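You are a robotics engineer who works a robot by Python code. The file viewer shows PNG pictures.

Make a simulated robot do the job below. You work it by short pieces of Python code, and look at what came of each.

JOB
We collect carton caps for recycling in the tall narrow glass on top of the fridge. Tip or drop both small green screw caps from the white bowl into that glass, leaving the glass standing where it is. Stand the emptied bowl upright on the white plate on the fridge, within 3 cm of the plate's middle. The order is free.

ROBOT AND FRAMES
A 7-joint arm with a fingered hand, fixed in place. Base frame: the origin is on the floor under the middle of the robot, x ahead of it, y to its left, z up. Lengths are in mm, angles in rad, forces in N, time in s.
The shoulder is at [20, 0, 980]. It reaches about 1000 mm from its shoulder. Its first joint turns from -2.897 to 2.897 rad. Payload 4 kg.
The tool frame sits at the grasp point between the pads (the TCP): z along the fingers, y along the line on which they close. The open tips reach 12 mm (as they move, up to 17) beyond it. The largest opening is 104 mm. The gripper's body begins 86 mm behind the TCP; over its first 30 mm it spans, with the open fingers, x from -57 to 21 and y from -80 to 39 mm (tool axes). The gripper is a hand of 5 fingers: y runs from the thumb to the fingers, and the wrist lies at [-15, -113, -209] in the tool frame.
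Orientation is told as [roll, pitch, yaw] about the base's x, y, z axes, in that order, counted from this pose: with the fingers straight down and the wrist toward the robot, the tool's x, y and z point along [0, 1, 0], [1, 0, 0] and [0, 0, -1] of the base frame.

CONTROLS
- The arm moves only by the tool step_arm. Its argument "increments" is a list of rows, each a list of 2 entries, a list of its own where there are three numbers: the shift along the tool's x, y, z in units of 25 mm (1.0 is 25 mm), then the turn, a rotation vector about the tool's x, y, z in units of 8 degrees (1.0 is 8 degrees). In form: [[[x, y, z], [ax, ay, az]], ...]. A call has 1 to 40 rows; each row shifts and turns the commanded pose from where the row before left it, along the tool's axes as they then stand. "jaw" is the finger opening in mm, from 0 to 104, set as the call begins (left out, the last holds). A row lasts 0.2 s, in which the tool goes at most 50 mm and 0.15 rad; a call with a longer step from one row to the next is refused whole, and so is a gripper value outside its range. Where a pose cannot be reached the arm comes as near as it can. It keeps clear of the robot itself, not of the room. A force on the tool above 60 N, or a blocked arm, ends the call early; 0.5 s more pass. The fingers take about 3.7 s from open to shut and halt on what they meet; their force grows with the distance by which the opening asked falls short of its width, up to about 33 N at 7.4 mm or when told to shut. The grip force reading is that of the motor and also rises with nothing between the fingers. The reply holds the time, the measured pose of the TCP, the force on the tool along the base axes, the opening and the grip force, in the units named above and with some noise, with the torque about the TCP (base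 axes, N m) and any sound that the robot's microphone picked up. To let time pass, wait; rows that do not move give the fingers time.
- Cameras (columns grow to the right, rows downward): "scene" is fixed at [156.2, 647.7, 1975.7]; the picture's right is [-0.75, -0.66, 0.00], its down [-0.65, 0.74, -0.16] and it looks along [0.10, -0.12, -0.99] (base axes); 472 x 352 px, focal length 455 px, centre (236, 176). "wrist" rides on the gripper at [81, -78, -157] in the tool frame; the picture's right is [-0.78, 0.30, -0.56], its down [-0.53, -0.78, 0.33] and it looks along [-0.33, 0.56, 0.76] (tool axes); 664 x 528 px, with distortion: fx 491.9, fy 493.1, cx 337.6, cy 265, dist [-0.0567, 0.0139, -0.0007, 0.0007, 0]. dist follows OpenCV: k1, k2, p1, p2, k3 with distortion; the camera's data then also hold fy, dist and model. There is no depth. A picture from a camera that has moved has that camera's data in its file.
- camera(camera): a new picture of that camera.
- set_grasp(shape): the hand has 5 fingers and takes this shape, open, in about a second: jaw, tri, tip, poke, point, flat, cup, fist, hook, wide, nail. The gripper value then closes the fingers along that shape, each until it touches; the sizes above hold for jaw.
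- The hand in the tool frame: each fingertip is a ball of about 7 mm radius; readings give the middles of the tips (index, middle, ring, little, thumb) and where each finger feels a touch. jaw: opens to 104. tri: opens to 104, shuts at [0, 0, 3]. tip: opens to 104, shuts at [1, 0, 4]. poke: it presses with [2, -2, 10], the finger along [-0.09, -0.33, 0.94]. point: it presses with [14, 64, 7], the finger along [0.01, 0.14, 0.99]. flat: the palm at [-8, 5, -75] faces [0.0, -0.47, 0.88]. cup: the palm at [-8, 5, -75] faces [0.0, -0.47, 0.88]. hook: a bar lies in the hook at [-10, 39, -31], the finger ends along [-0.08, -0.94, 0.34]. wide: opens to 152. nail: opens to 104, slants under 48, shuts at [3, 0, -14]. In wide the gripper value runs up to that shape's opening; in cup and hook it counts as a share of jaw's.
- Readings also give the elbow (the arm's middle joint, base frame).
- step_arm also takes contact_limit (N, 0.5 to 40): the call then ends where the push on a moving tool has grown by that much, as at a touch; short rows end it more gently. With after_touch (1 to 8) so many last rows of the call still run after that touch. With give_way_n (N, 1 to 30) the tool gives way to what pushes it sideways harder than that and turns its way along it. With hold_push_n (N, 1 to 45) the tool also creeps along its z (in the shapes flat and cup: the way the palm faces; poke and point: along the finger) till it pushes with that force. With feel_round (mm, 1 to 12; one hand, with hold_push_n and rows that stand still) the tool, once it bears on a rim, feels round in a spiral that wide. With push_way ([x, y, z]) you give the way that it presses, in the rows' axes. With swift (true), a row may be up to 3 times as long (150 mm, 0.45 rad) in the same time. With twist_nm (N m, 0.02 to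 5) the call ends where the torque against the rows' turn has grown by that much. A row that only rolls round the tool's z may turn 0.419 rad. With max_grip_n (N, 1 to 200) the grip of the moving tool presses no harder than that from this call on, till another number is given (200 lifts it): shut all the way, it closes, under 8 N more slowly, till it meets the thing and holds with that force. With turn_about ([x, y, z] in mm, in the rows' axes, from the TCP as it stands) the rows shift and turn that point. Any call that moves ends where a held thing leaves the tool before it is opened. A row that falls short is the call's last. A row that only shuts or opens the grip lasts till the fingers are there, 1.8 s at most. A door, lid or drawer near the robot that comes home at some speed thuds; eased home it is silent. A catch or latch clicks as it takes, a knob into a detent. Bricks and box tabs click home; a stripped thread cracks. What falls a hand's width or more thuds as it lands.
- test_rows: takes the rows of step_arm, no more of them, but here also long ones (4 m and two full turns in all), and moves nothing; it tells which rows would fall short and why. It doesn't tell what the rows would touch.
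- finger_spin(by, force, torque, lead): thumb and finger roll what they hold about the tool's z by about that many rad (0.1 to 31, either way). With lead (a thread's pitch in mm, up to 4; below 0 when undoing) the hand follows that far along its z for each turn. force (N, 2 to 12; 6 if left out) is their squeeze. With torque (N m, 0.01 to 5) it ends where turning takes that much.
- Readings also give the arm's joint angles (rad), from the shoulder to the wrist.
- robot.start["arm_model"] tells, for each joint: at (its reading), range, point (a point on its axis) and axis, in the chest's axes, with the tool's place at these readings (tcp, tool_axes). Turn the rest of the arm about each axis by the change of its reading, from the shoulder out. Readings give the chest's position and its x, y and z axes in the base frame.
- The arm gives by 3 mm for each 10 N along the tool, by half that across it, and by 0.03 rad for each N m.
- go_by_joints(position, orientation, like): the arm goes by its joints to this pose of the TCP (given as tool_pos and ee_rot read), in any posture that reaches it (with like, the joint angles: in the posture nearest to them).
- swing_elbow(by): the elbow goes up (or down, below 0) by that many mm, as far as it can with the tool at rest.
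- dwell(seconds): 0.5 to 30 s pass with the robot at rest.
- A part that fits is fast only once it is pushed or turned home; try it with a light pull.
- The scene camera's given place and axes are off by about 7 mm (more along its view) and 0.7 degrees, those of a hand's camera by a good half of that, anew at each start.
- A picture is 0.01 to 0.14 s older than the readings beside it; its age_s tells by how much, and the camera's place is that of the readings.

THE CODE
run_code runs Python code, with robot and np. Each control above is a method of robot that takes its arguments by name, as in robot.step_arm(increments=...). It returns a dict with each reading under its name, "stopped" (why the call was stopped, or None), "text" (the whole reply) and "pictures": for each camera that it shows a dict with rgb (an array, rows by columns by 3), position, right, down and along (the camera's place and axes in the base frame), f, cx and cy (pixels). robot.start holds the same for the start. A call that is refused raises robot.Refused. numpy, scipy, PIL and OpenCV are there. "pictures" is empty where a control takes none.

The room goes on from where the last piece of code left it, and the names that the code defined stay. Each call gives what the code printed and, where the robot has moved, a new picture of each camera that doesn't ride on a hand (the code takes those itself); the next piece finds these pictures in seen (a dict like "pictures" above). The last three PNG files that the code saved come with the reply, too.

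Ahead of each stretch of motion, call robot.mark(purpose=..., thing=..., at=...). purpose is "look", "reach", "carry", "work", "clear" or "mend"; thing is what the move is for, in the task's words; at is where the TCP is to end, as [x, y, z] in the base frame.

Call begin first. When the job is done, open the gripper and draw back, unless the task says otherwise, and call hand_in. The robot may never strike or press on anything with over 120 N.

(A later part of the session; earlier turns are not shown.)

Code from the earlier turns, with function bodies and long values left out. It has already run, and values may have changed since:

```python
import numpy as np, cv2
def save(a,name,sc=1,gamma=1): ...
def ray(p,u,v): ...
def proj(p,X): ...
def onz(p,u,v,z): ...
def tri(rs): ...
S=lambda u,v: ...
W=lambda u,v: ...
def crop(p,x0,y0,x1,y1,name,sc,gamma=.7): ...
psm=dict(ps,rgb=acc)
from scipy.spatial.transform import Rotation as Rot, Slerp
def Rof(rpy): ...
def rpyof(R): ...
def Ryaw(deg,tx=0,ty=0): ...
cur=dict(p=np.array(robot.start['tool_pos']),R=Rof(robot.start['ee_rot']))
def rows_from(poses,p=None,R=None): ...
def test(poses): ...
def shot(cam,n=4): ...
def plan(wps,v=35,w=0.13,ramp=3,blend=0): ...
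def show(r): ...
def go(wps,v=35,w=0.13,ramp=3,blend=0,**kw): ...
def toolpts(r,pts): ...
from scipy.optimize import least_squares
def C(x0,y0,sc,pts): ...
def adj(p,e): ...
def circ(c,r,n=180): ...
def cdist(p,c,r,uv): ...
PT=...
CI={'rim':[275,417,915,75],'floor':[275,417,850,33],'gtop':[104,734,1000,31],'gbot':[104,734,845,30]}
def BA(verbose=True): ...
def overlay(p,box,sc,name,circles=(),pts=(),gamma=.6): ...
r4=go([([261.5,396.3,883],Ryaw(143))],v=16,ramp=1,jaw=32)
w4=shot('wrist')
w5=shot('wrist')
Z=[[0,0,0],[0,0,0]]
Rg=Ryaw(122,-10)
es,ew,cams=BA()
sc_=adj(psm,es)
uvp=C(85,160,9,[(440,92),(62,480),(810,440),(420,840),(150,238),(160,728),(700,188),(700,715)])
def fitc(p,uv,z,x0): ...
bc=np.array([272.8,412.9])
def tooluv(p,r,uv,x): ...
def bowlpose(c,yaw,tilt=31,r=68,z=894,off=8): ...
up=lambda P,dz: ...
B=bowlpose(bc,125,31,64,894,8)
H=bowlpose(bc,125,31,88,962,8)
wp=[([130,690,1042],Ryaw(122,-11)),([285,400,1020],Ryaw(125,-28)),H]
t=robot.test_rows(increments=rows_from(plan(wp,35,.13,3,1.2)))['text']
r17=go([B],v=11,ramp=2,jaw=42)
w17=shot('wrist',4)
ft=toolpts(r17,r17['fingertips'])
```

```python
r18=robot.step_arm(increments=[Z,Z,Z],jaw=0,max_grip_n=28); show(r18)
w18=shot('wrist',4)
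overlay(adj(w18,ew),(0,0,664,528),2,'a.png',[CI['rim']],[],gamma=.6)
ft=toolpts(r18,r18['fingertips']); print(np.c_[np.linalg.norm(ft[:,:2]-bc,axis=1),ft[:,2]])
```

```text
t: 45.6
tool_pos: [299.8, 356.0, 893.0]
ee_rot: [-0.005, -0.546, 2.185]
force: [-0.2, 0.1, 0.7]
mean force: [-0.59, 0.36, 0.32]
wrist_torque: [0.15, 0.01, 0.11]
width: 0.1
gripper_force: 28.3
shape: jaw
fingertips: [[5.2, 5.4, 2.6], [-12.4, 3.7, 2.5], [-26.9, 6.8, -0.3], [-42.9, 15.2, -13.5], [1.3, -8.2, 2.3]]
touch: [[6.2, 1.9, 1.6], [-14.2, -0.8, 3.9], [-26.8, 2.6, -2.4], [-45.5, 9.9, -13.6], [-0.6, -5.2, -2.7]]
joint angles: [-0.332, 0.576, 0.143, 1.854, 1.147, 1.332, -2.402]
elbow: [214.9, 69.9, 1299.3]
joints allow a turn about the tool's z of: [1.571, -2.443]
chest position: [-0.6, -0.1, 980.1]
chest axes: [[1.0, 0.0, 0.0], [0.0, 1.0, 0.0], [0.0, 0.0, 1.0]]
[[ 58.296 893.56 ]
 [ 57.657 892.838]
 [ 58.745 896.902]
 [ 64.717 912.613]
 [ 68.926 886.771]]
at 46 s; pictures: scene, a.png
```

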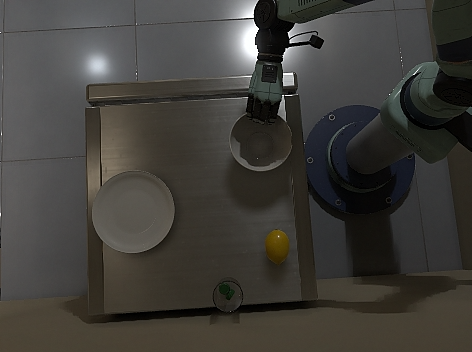

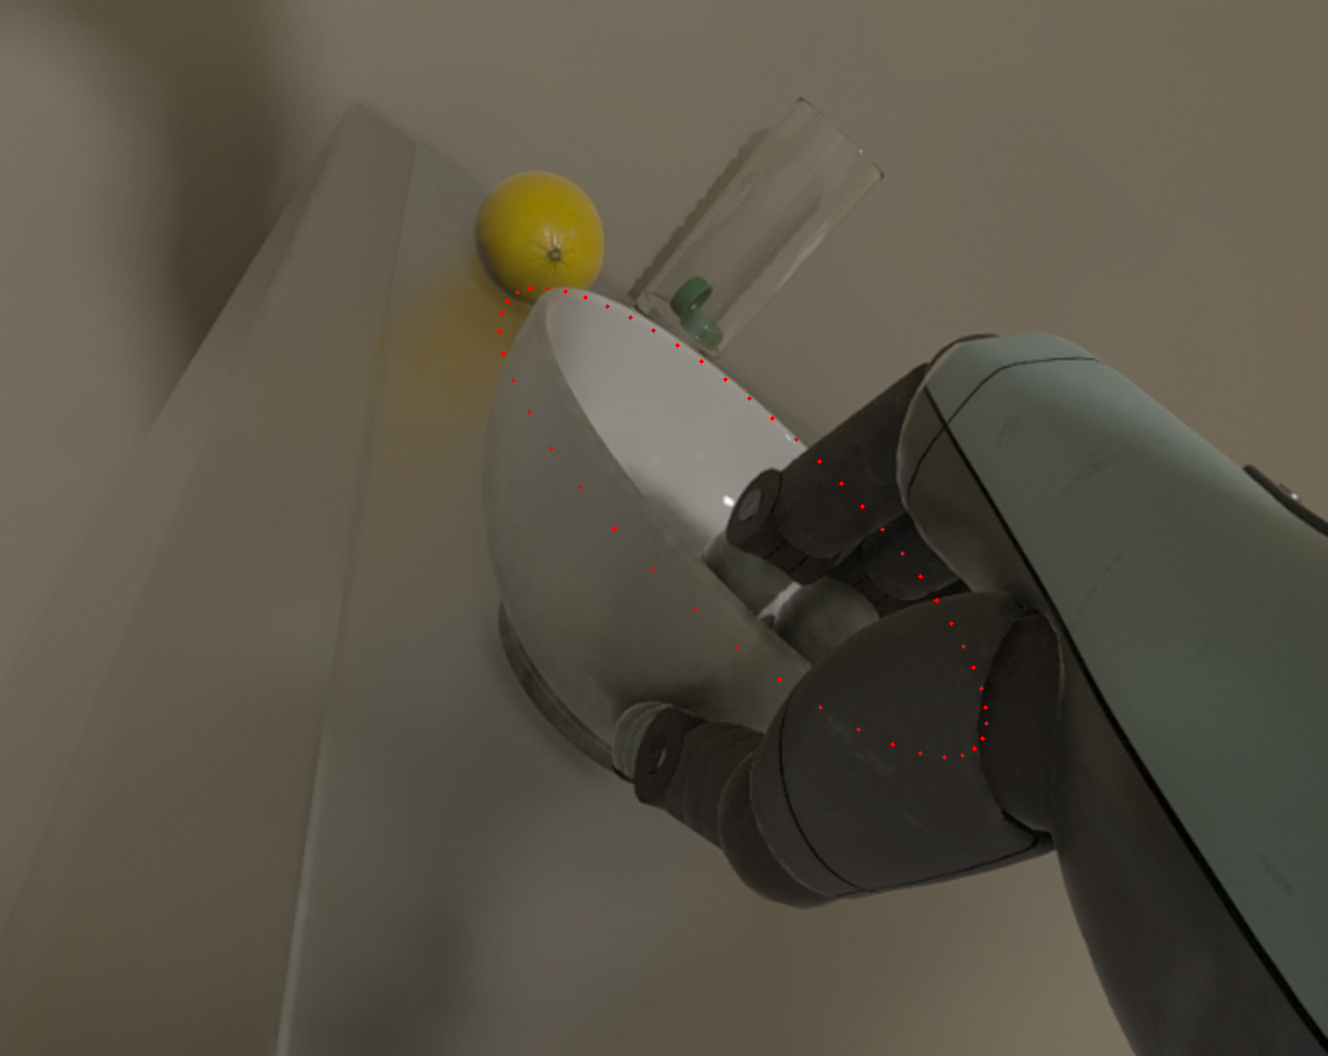

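```python
robot.mark(purpose='carry',thing='emptied white bowl, to the white plate',at=[405,675,899])
r19=go([(B[0]+[0,0,25],B[1]),(B[0]+[4,12,58],B[1])],v=14,ramp=2,blend=.7)
w19=shot('wrist',4); s19=shot('scene',6)
save(w19['rgb'],'a.png',2,.6); crop(s19,215,95,305,185,'b.png',10,.6)
```

```text
7 rows
t: 47.6
tool_pos: [305.7, 367.4, 952.1]
ee_rot: [-0.009, -0.547, 2.18]
force: [-1.0, 0.7, -3.2]
wrist_torque: [-0.23, -0.1, 0.03]
width: 0.1
gripper_force: 27.7
shape: jaw
fingertips: [[6.1, 7.2, 3.9], [-11.9, 2.5, 4.6], [-27.5, 4.9, -0.2], [-42.1, 12.7, -12.4], [2.5, -6.8, 2.1]]
touch: [[6.8, 2.7, 2.1], [-8.9, -1.9, 1.7], [-28.8, -1.1, -2.0], [-43.7, 8.3, -13.9], [1.4, -3.8, 2.9]]
joint angles: [-0.351, 0.48, 0.138, 1.799, 1.147, 1.386, -2.262]
elbow: [183.8, 62.1, 1315.2]
joints allow a turn about the tool's z of: [1.571, -2.443]
chest position: [-0.6, -0.1, 980.1]
chest axes: [[1.0, 0.0, 0.0], [0.0, 1.0, 0.0], [0.0, 0.0, 1.0]]
at 48 s; pictures: scene, a.png, b.png
```

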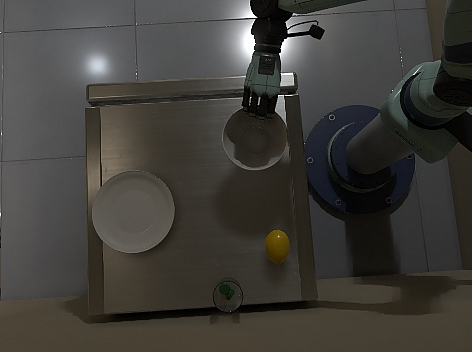

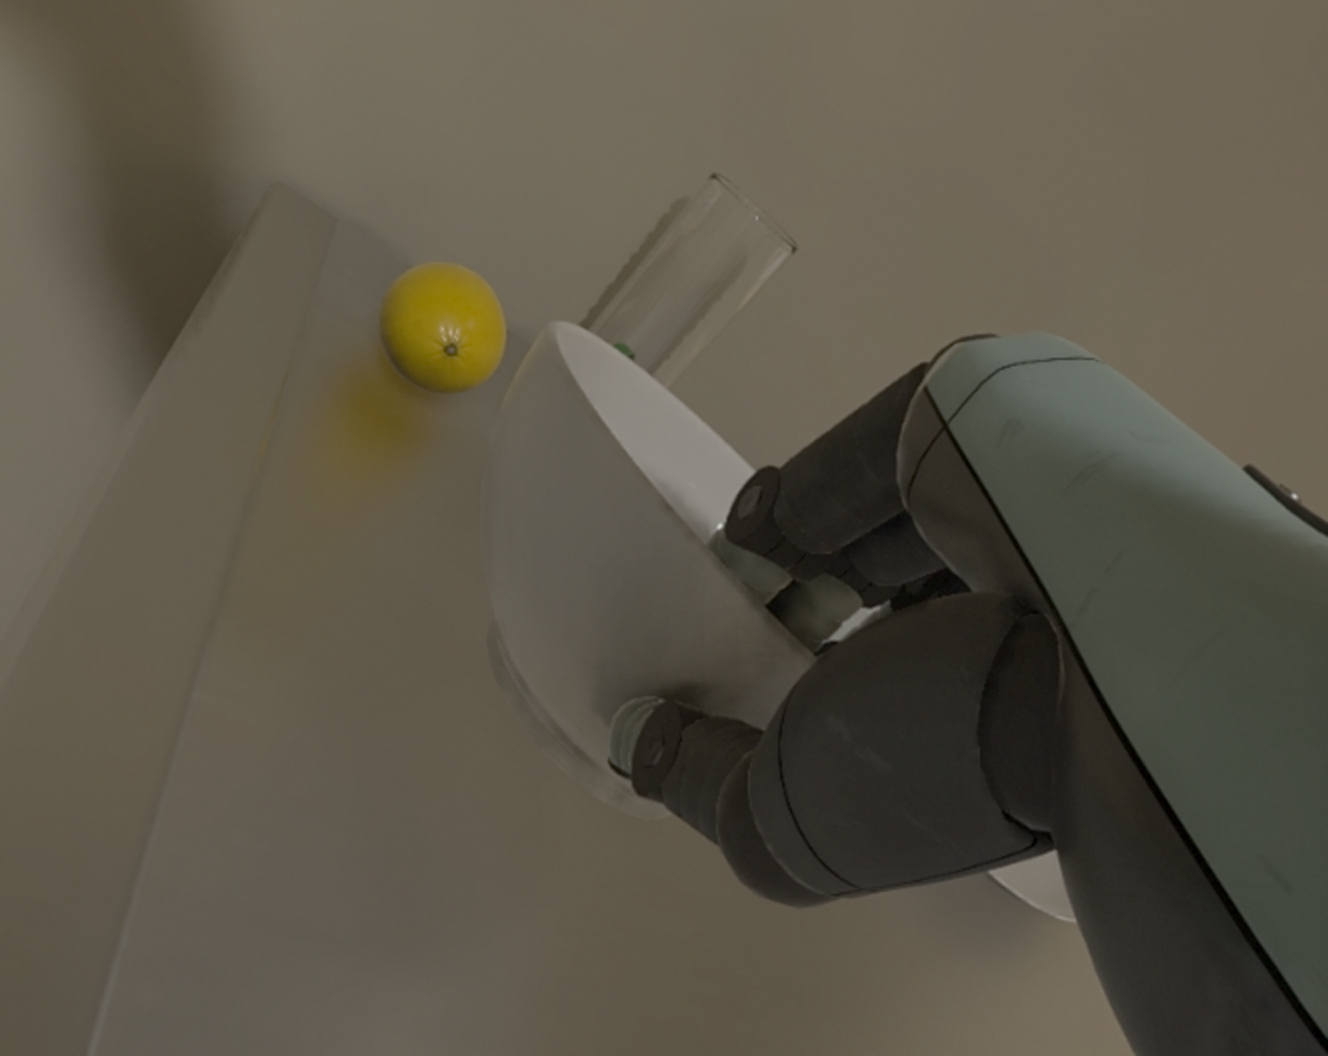

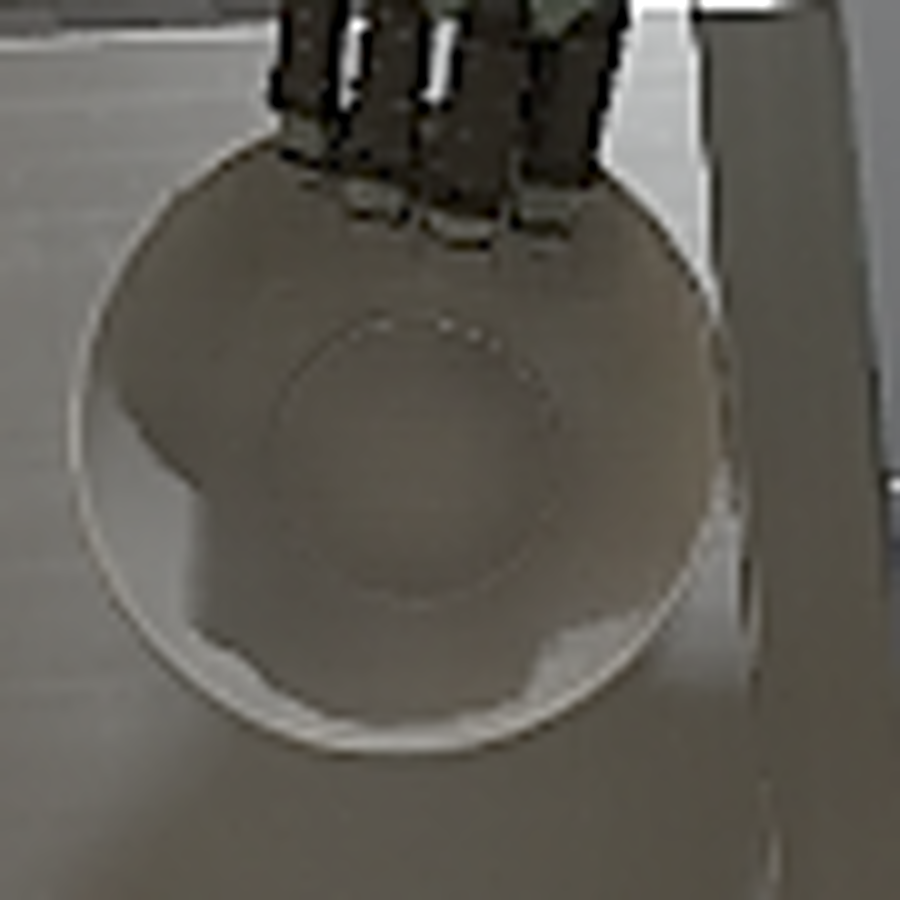

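```python
def cd3(p,pts,uv):
    q=proj(p,pts); t=np.roll(q,-1,0)-np.roll(q,1,0); t/=np.linalg.norm(t,axis=1)[:,None]
    i=np.argmin(((uv[:,None]-q[None])**2).sum(2),1); d=uv-q[i]; return d[:,0]*t[i,1]-d[:,1]*t[i,0]
def bcirc(x,h,r): return x[:3]+Rot.from_rotvec([x[3],x[4],0]).apply(circ([0,0,h],r,360))
def fitbowl(obs,x0):
    so=least_squares(lambda x:np.concatenate([cd3(p,bcirc(x,h,r),uv)/s for p,h,r,uv,s in obs]),x0,x_scale=[1,1,1,.01,.01],loss='soft_l1'); print(so.x[:3],np.degrees(so.x[3:]),so.fun.round(1)); return so.x
sa,wa=adj(s19,es),adj(w19,ew)
xb=fitbowl([(sa,0,75,C(215,95,10,[(67,430),(735,430),(400,757),(160,212),(265,132),(160,665),(640,665),(670,230)]),.5),
 (sa,-57.5,34,C(215,95,10,[(410,322),(482,337),(272,460),(420,605),(562,465),(310,365)]),.5),
 (wa,0,74,C(0,0,2,[(558,322),(600,338),(660,382),(750,465),(590,405),(640,472),(705,545),(810,652)]),1.5)],np.array([283,428,968,0,0.]))
Rm=Rof(r19['ee_rot']); n=Rot.from_rotvec([xb[3],xb[4],0]).apply([0,0,1]); foot=xb[:3]-70*n
foot_t=Rm.T@(foot-r19['tool_pos']); print('foot',foot,foot_t)
Rlev=Rot.from_rotvec([-xb[3],-xb[4],0]).as_matrix()@cur['R']
Rp=Rot.from_euler('z',-22,degrees=True).as_matrix()@Rlev
pc=np.array([401,741.2]); Pp=np.r_[pc,855]-Rp@(cur['R'].T@Rm)@foot_t; print(Pp,rpyof(Rp))
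test([(Pp+[0,0,50],Rp),(Pp,Rp)])
```

```text
[285.131 431.976 969.606] [-9.599  0.445] [-0.7 -0.6  1.3  0.2 -0.5 -0.4 -0.8 -1.   0.5  0.3 -0.1 -0.5 -1.  -0.2  1.5  0.2 -0.2  0.   0.5 -0.1  0.2 -0.1]
foot [284.589 420.304 900.588] [-12.303  20.58   72.959]
[397.472 677.087 897.131] [-0.13  -0.67   1.872]
every row is in reach
fingertips at the last pose, as now bent (base frame): [[390.0, 683.0, 897.0], [407.0, 684.0, 897.0], [423.0, 686.0, 903.0], [436.0, 688.0, 919.0], [397.0, 673.0, 891.0]]
at 48 s; pictures: scene
```

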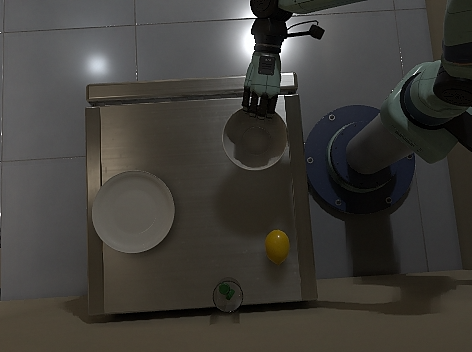

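```python
robot.mark(purpose='carry',thing='emptied white bowl, to the white plate',at=Pp.round().tolist())
r20=go([(Pp+[-8,-28,62],Rp),(Pp+[0,0,20],Rp)],v=28,ramp=4,blend=1.2)
w20=shot('wrist',4); s20=shot('scene',6)
overlay(adj(w20,ew),(0,0,664,528),2,'a.png',[[*pc,870,100.3],[*pc,853,54.6]],[],gamma=.6); crop(s20,80,155,185,262,'b.png',9,.7)
```

```text
17 rows
t: 51.6
tool_pos: [398.4, 677.8, 917.8]
ee_rot: [-0.129, -0.671, 1.87]
force: [-0.2, 0.3, -3.4]
wrist_torque: [-0.2, -0.01, -0.01]
width: 0.1
gripper_force: 28.2
shape: jaw
fingertips: [[6.1, 5.7, 2.9], [-13.3, 2.2, 3.3], [-27.5, 4.9, -0.2], [-40.7, 14.1, -12.7], [1.5, -8.4, 1.4]]
touch: [[6.6, 2.4, 2.5], [-11.7, -2.0, 1.7], [-27.8, 1.0, -2.0], [-41.2, 12.2, -13.6], [-0.7, -4.2, 3.4]]
joint angles: [-0.695, 0.951, 0.234, 1.168, 1.515, 0.803, -2.166]
elbow: [256.9, 198.7, 1201.7]
joints allow a turn about the tool's z of: [3.316, -1.222]
chest position: [-0.6, 0.0, 980.1]
chest axes: [[1.0, 0.0, 0.0], [0.0, 1.0, -0.0001], [0.0, 0.0001, 1.0]]
at 52 s; pictures: scene, a.png, b.png
```

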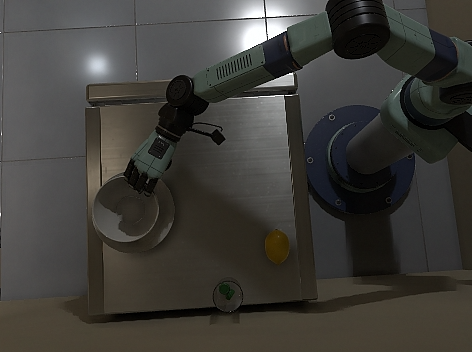

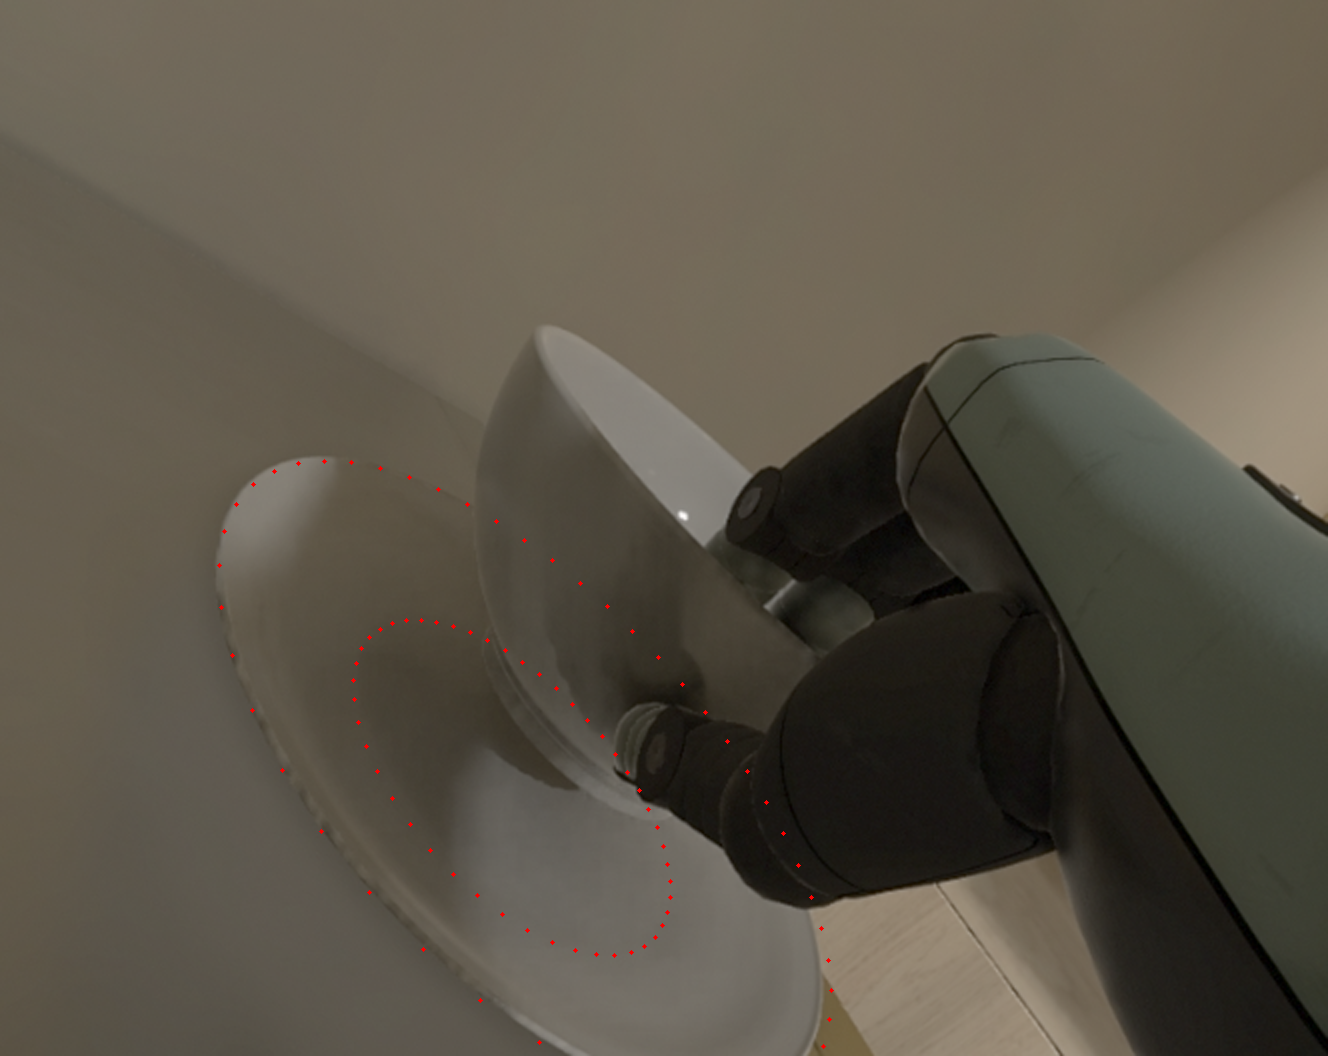

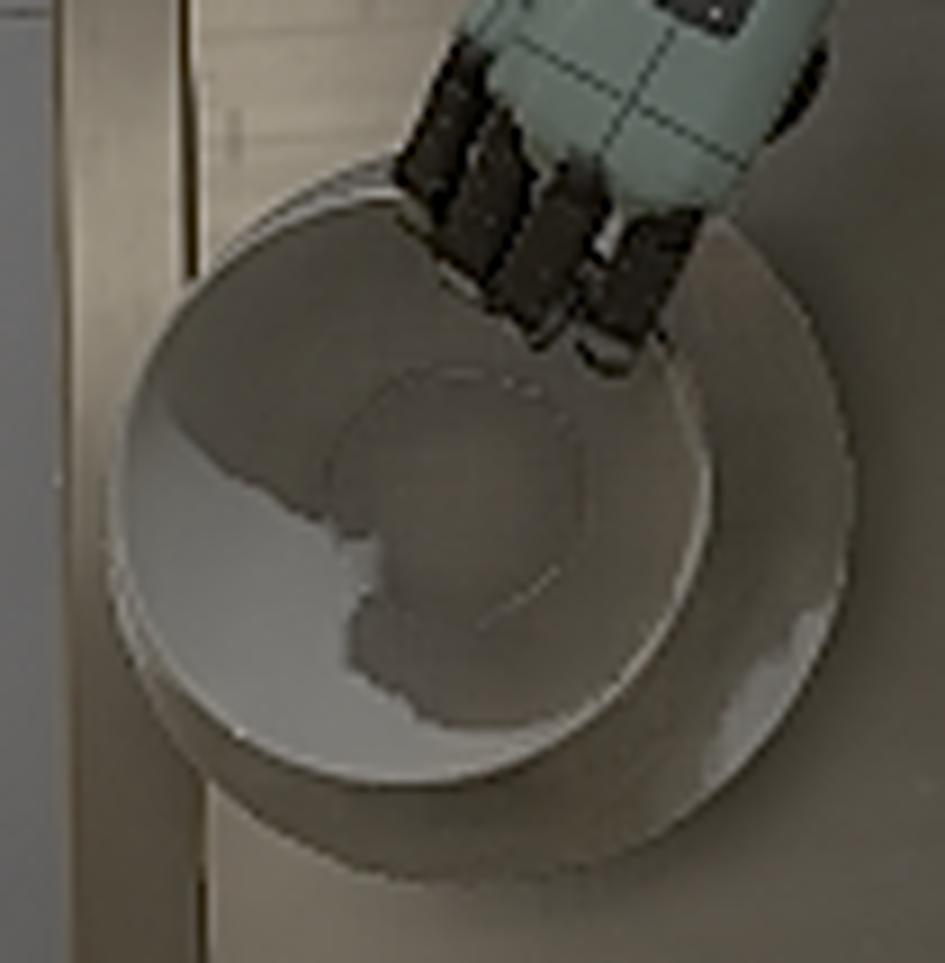

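```python
sa,wa=adj(s20,es),adj(w20,ew)
xb=fitbowl([(sa,0,75,C(80,155,9,[(110,490),(714,480),(400,786),(235,738),(630,690),(190,283),(380,185),(688,360)]),.5),
 (sa,-57.5,34,C(80,155,9,[(460,373),(535,392),(326,490),(520,607),(556,572),(590,490),(370,402)]),.5),
 (wa,0,74,C(0,0,2,[(545,326),(590,345),(660,395),(750,470),(575,403),(630,470),(700,545),(810,652)]),1.5)],np.array([401,741,945,0,0.]))
n=Rot.from_rotvec([xb[3],xb[4],0]).apply([0,0,1]); foot=xb[:3]-70*n; print('foot',foot)
if np.linalg.norm(foot[:2]-pc)<10 and np.degrees(np.linalg.norm(xb[3:]))<5:
    dxy=np.r_[pc-foot[:2],0]
    r21=go([(Pp+dxy+[0,0,8],Rp),(Pp+dxy+[0,0,-8],Rp)],v=3.2,ramp=0,contact_limit=4)
    show(robot.dwell(seconds=.5)) if not r21['stopped'] else None
    w21=shot('wrist',4); save(w21['rgb'],'a.png',2,.6)
```

```text
[401.127 742.487 946.022] [-0.663 -1.937] [ 0.  -0.4  0.2 -0.5 -0.5 -1.  -1.1 -0.1  1.2  0.2 -0.6  0.1  0.8 -0.6 -0.4 -1.6  0.   0.5  0.3  0.   0.2  0.2 -0.6]
foot [403.493 741.676 876.067]
9 rows
t: 54.0
tool_pos: [395.9, 676.4, 895.4]
ee_rot: [-0.129, -0.675, 1.87]
force: [0.0, -0.4, -1.2]
wrist_torque: [-0.13, 0.03, 0.01]
width: 0.9
gripper_force: 27.8
shape: jaw
fingertips: [[6.1, 5.7, 2.9], [-7.6, 3.2, 3.7], [-27.5, 4.9, -0.2], [-42.5, 14.7, -12.5], [1.5, -8.4, 1.4]]
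touch: [[6.3, 2.4, 2.9], [-7.4, -0.9, 3.3], [-28.3, 0.4, -2.5], [-44.5, 9.2, -14.0], [-0.8, -4.1, 3.0]]
joint angles: [-0.684, 0.981, 0.253, 1.182, 1.539, 0.794, -2.225]
elbow: [265.3, 198.4, 1190.2]
joints allow a turn about the tool's z of: [3.491, -1.396]
chest position: [-0.6, -0.1, 980.1]
chest axes: [[1.0, 0.0, 0.0], [0.0, 1.0, 0.0], [0.0, 0.0, 1.0]]
stopped in row 9: the force on the tool changed by as much as was asked; the commanded pose now lies on the row's line, as far along as the tool got
at 54 s; pictures: scene, a.png
```

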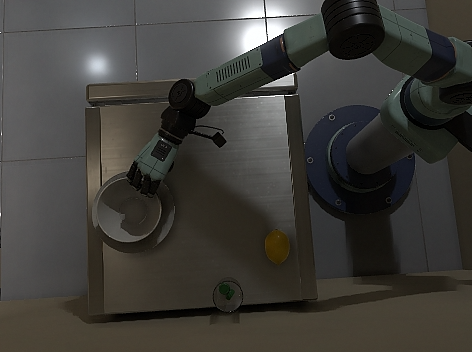

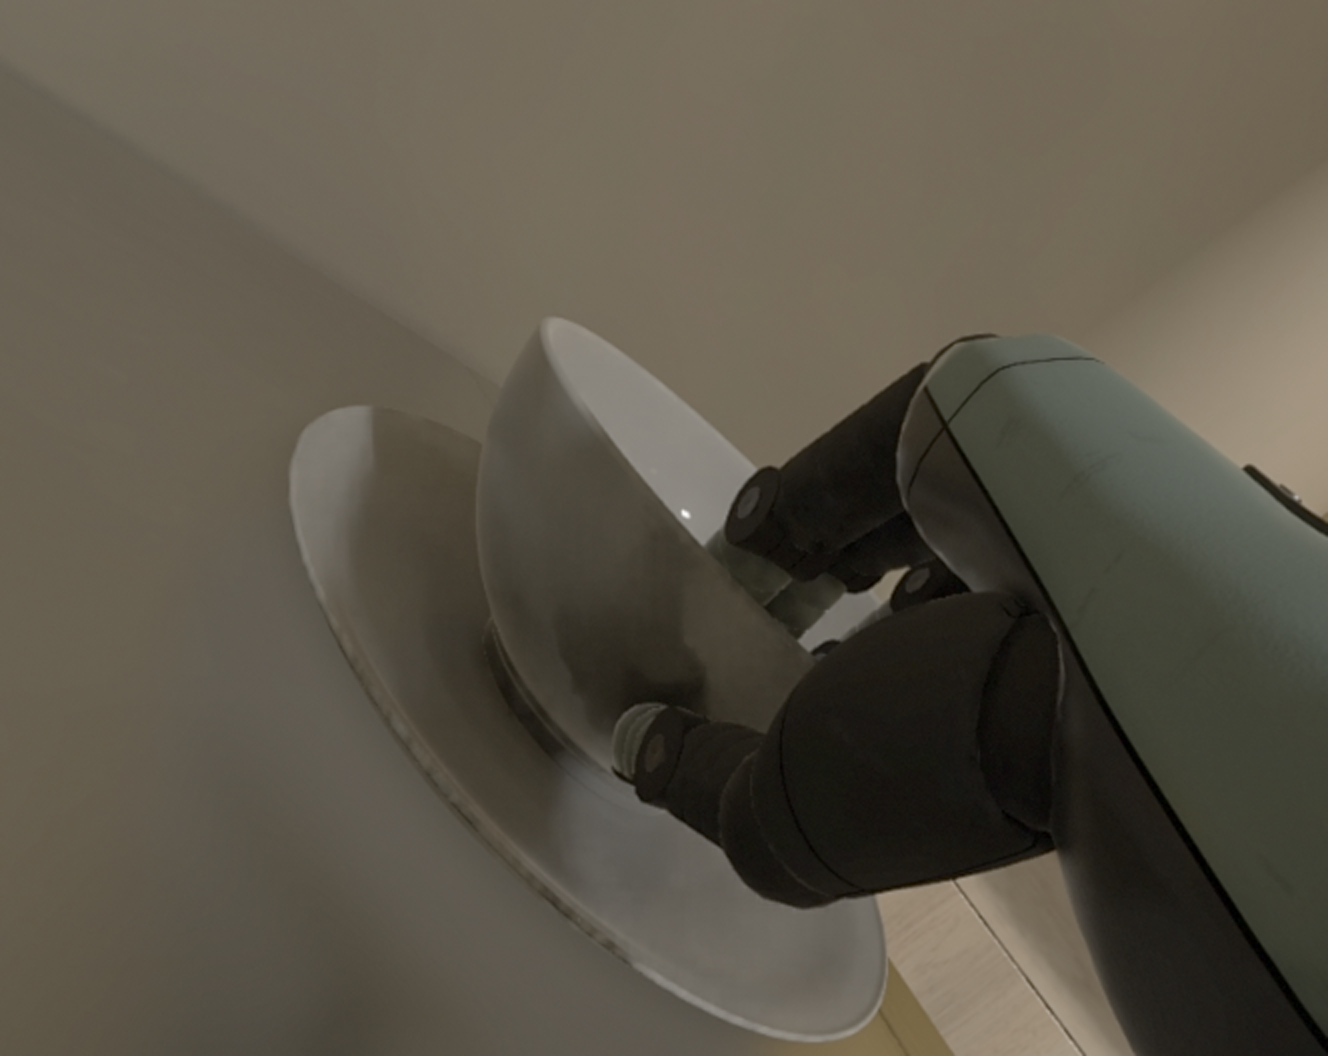

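```python
robot.mark(purpose='clear',thing='white bowl on the white plate',at=[400,570,1050])
r22=robot.step_arm(increments=[Z,Z],jaw=28); show(r22)
w22=shot('wrist',4); save(w22['rgb'],'a.png',1.5,.6)
ft=toolpts(r22,r22['fingertips']); print(np.c_[np.linalg.norm(ft[:,:2]-pc,axis=1),ft[:,2]])
```

```text
t: 55.4
tool_pos: [395.7, 676.4, 895.4]
ee_rot: [-0.131, -0.679, 1.871]
force: [0.3, 0.1, -0.3]
mean force: [0.03, 0.22, -0.34]
wrist_torque: [-0.02, 0.01, -0.01]
width: 28.1
gripper_force: 0.2
shape: jaw
fingertips: [[5.7, 20.6, 3.3], [-10.9, 21.1, 4.2], [-27.0, 20.7, -0.1], [-41.9, 24.2, -12.8], [0.2, -22.4, 3.2]]
joint angles: [-0.682, 0.981, 0.255, 1.182, 1.543, 0.796, -2.232]
elbow: [267.4, 196.7, 1195.7]
joints allow a turn about the tool's z of: [3.491, -1.396]
chest position: [-0.6, -0.1, 980.1]
chest axes: [[1.0, 0.0, 0.0], [0.0, 1.0, 0.0], [0.0, 0.0, 1.0]]
[[ 51.115 905.212]
 [ 44.113 906.519]
 [ 46.572 911.222]
 [ 55.173 924.733]
 [ 79.47  878.843]]
at 55 s; pictures: scene, a.png
```

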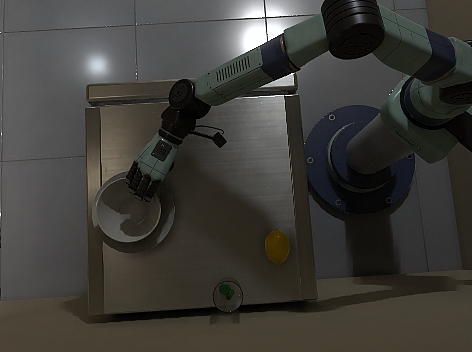

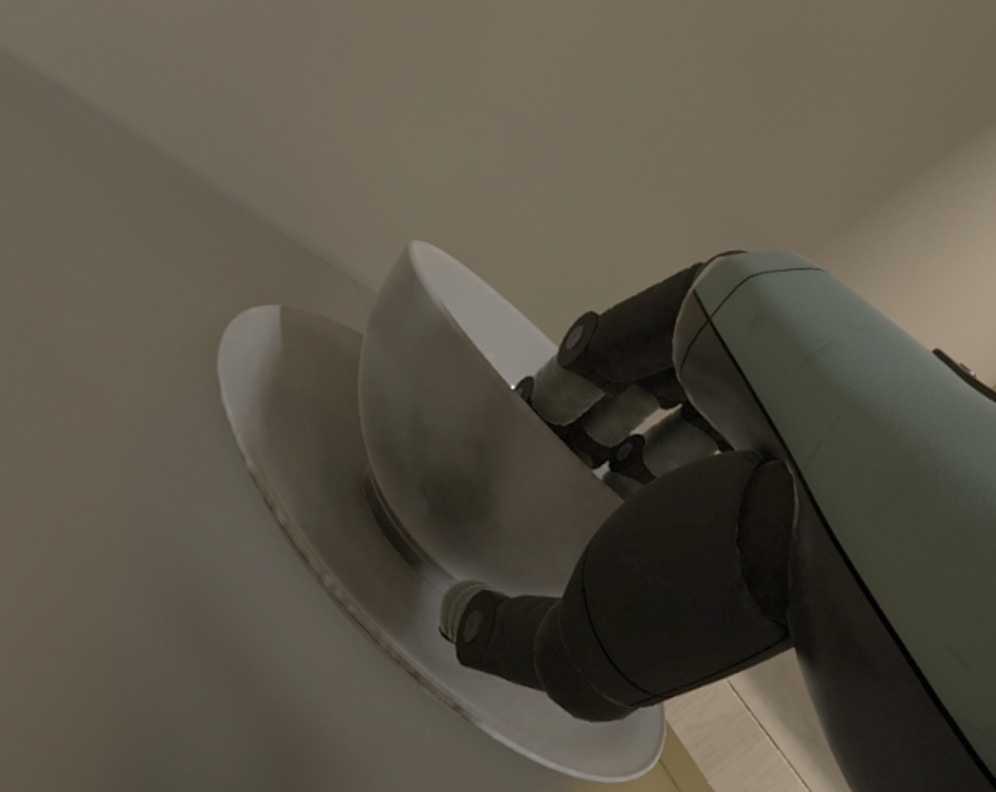

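```python
p0=cur['p'].copy(); Rq=cur['R'].copy()
wp=[(p0+[2,-24,75],Rq),([400,570,1050],Ryaw(108,-30))]
t=robot.test_rows(increments=rows_from(plan(wp,28,.12,3,.8)))['text']; print(t)
if 'every row is in reach' in t:
    r23=go(wp,v=28,w=.12,ramp=3,blend=.8,jaw=85)
    w23=shot('wrist',4); s23=shot('scene',8)
    overlay(adj(w23,ew),(0,0,664,528),2,'a.png',[[*pc,870,100.3],[*pc,924,75],CI['gtop']],[],gamma=.6)
    overlay(adj(s23,es),(80,150,310,330),6,'b.png',[[*pc,870,100.3],[*pc,924,75],CI['gtop']],[PT['stem']],gamma=.6)
```

```text
every row is in reach
fingertips at the last pose, as now bent (base frame): [[387.0, 587.0, 1058.0], [403.0, 593.0, 1058.0], [419.0, 596.0, 1062.0], [434.0, 597.0, 1074.0], [404.0, 553.0, 1037.0]]
10 rows
t: 57.8
tool_pos: [397.7, 571.4, 1051.3]
ee_rot: [-0.003, -0.519, 1.886]
force: [0.4, -0.6, -0.2]
wrist_torque: [-0.02, 0.01, 0.01]
width: 84.0
gripper_force: 0.1
shape: jaw
fingertips: [[7.0, 48.5, 3.8], [-11.4, 48.3, 4.1], [-27.0, 49.2, 0.5], [-43.5, 51.8, -15.6], [0.4, -51.0, 2.4]]
joint angles: [-0.641, 0.648, 0.099, 1.211, 1.192, 1.075, -1.689]
elbow: [206.9, 135.2, 1282.7]
joints allow a turn about the tool's z of: [3.316, -1.222]
chest position: [-0.6, -0.1, 980.1]
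chest axes: [[1.0, 0.0, 0.0], [0.0, 1.0, 0.0], [0.0, 0.0, 1.0]]
at 58 s; pictures: scene, a.png, b.png
```

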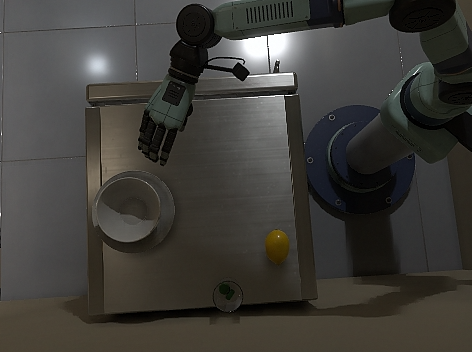

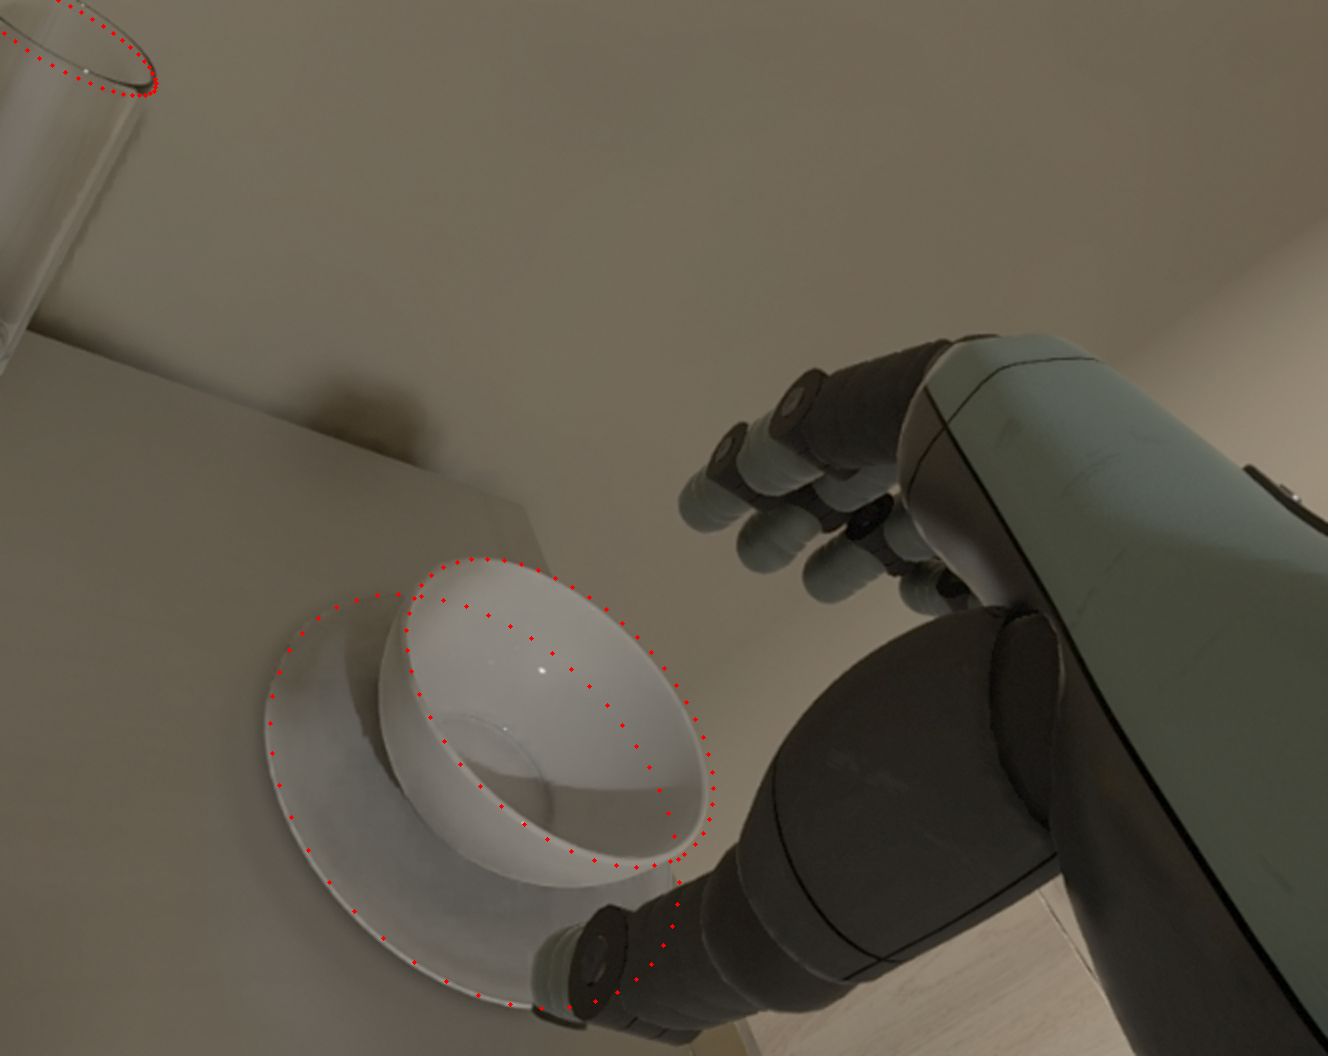

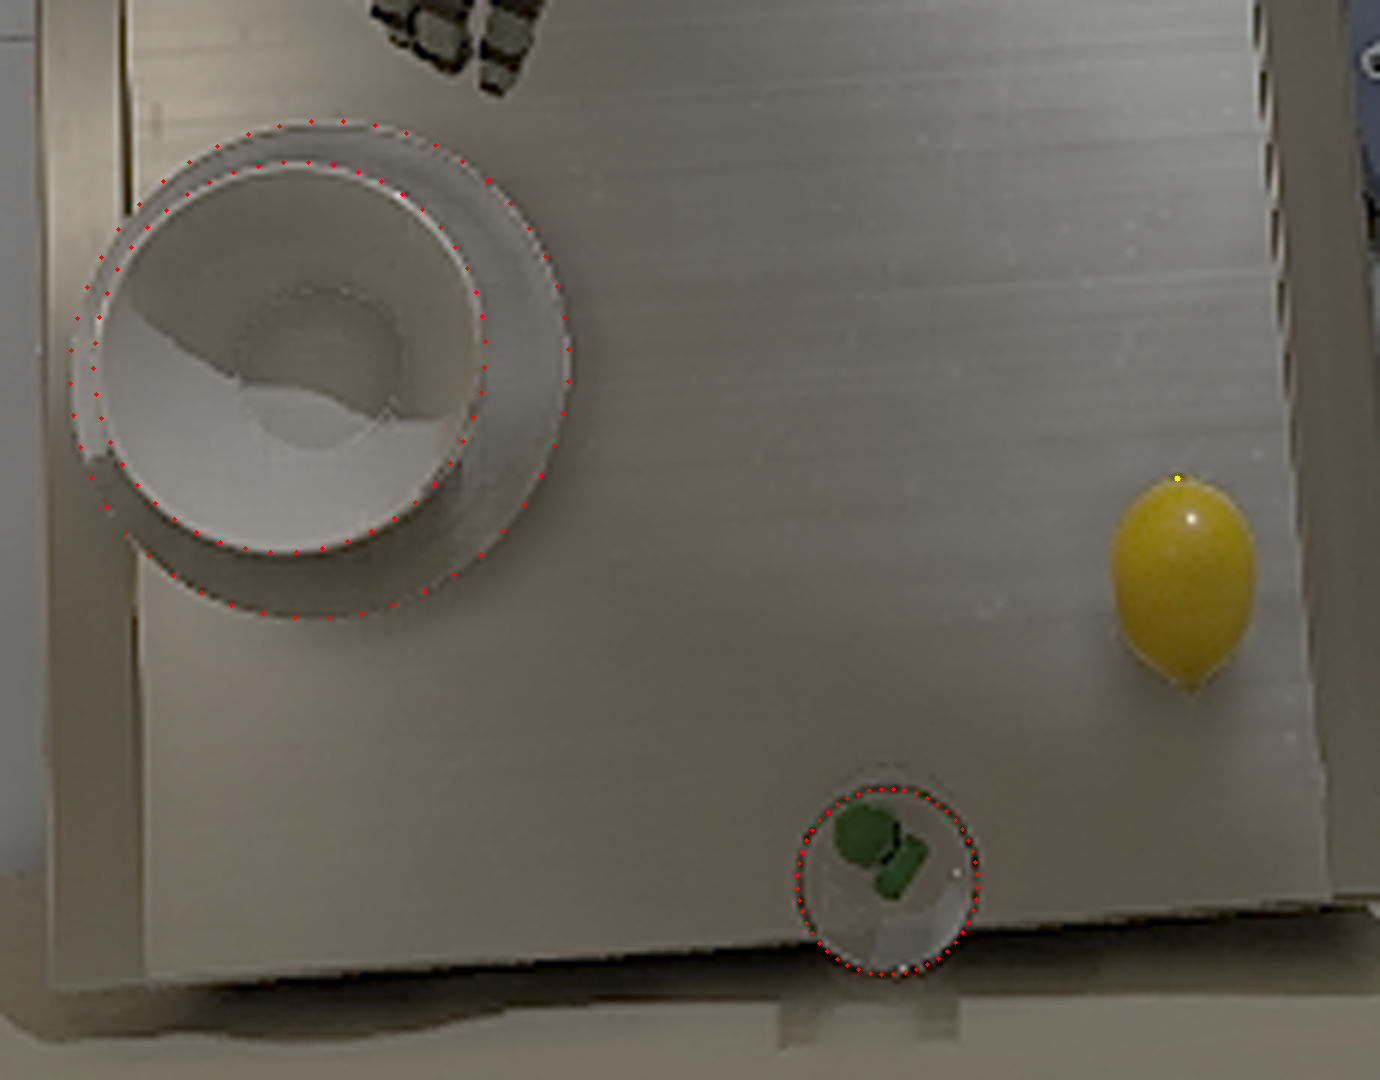

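Request:
hand_in()

```text
Handed in.
```

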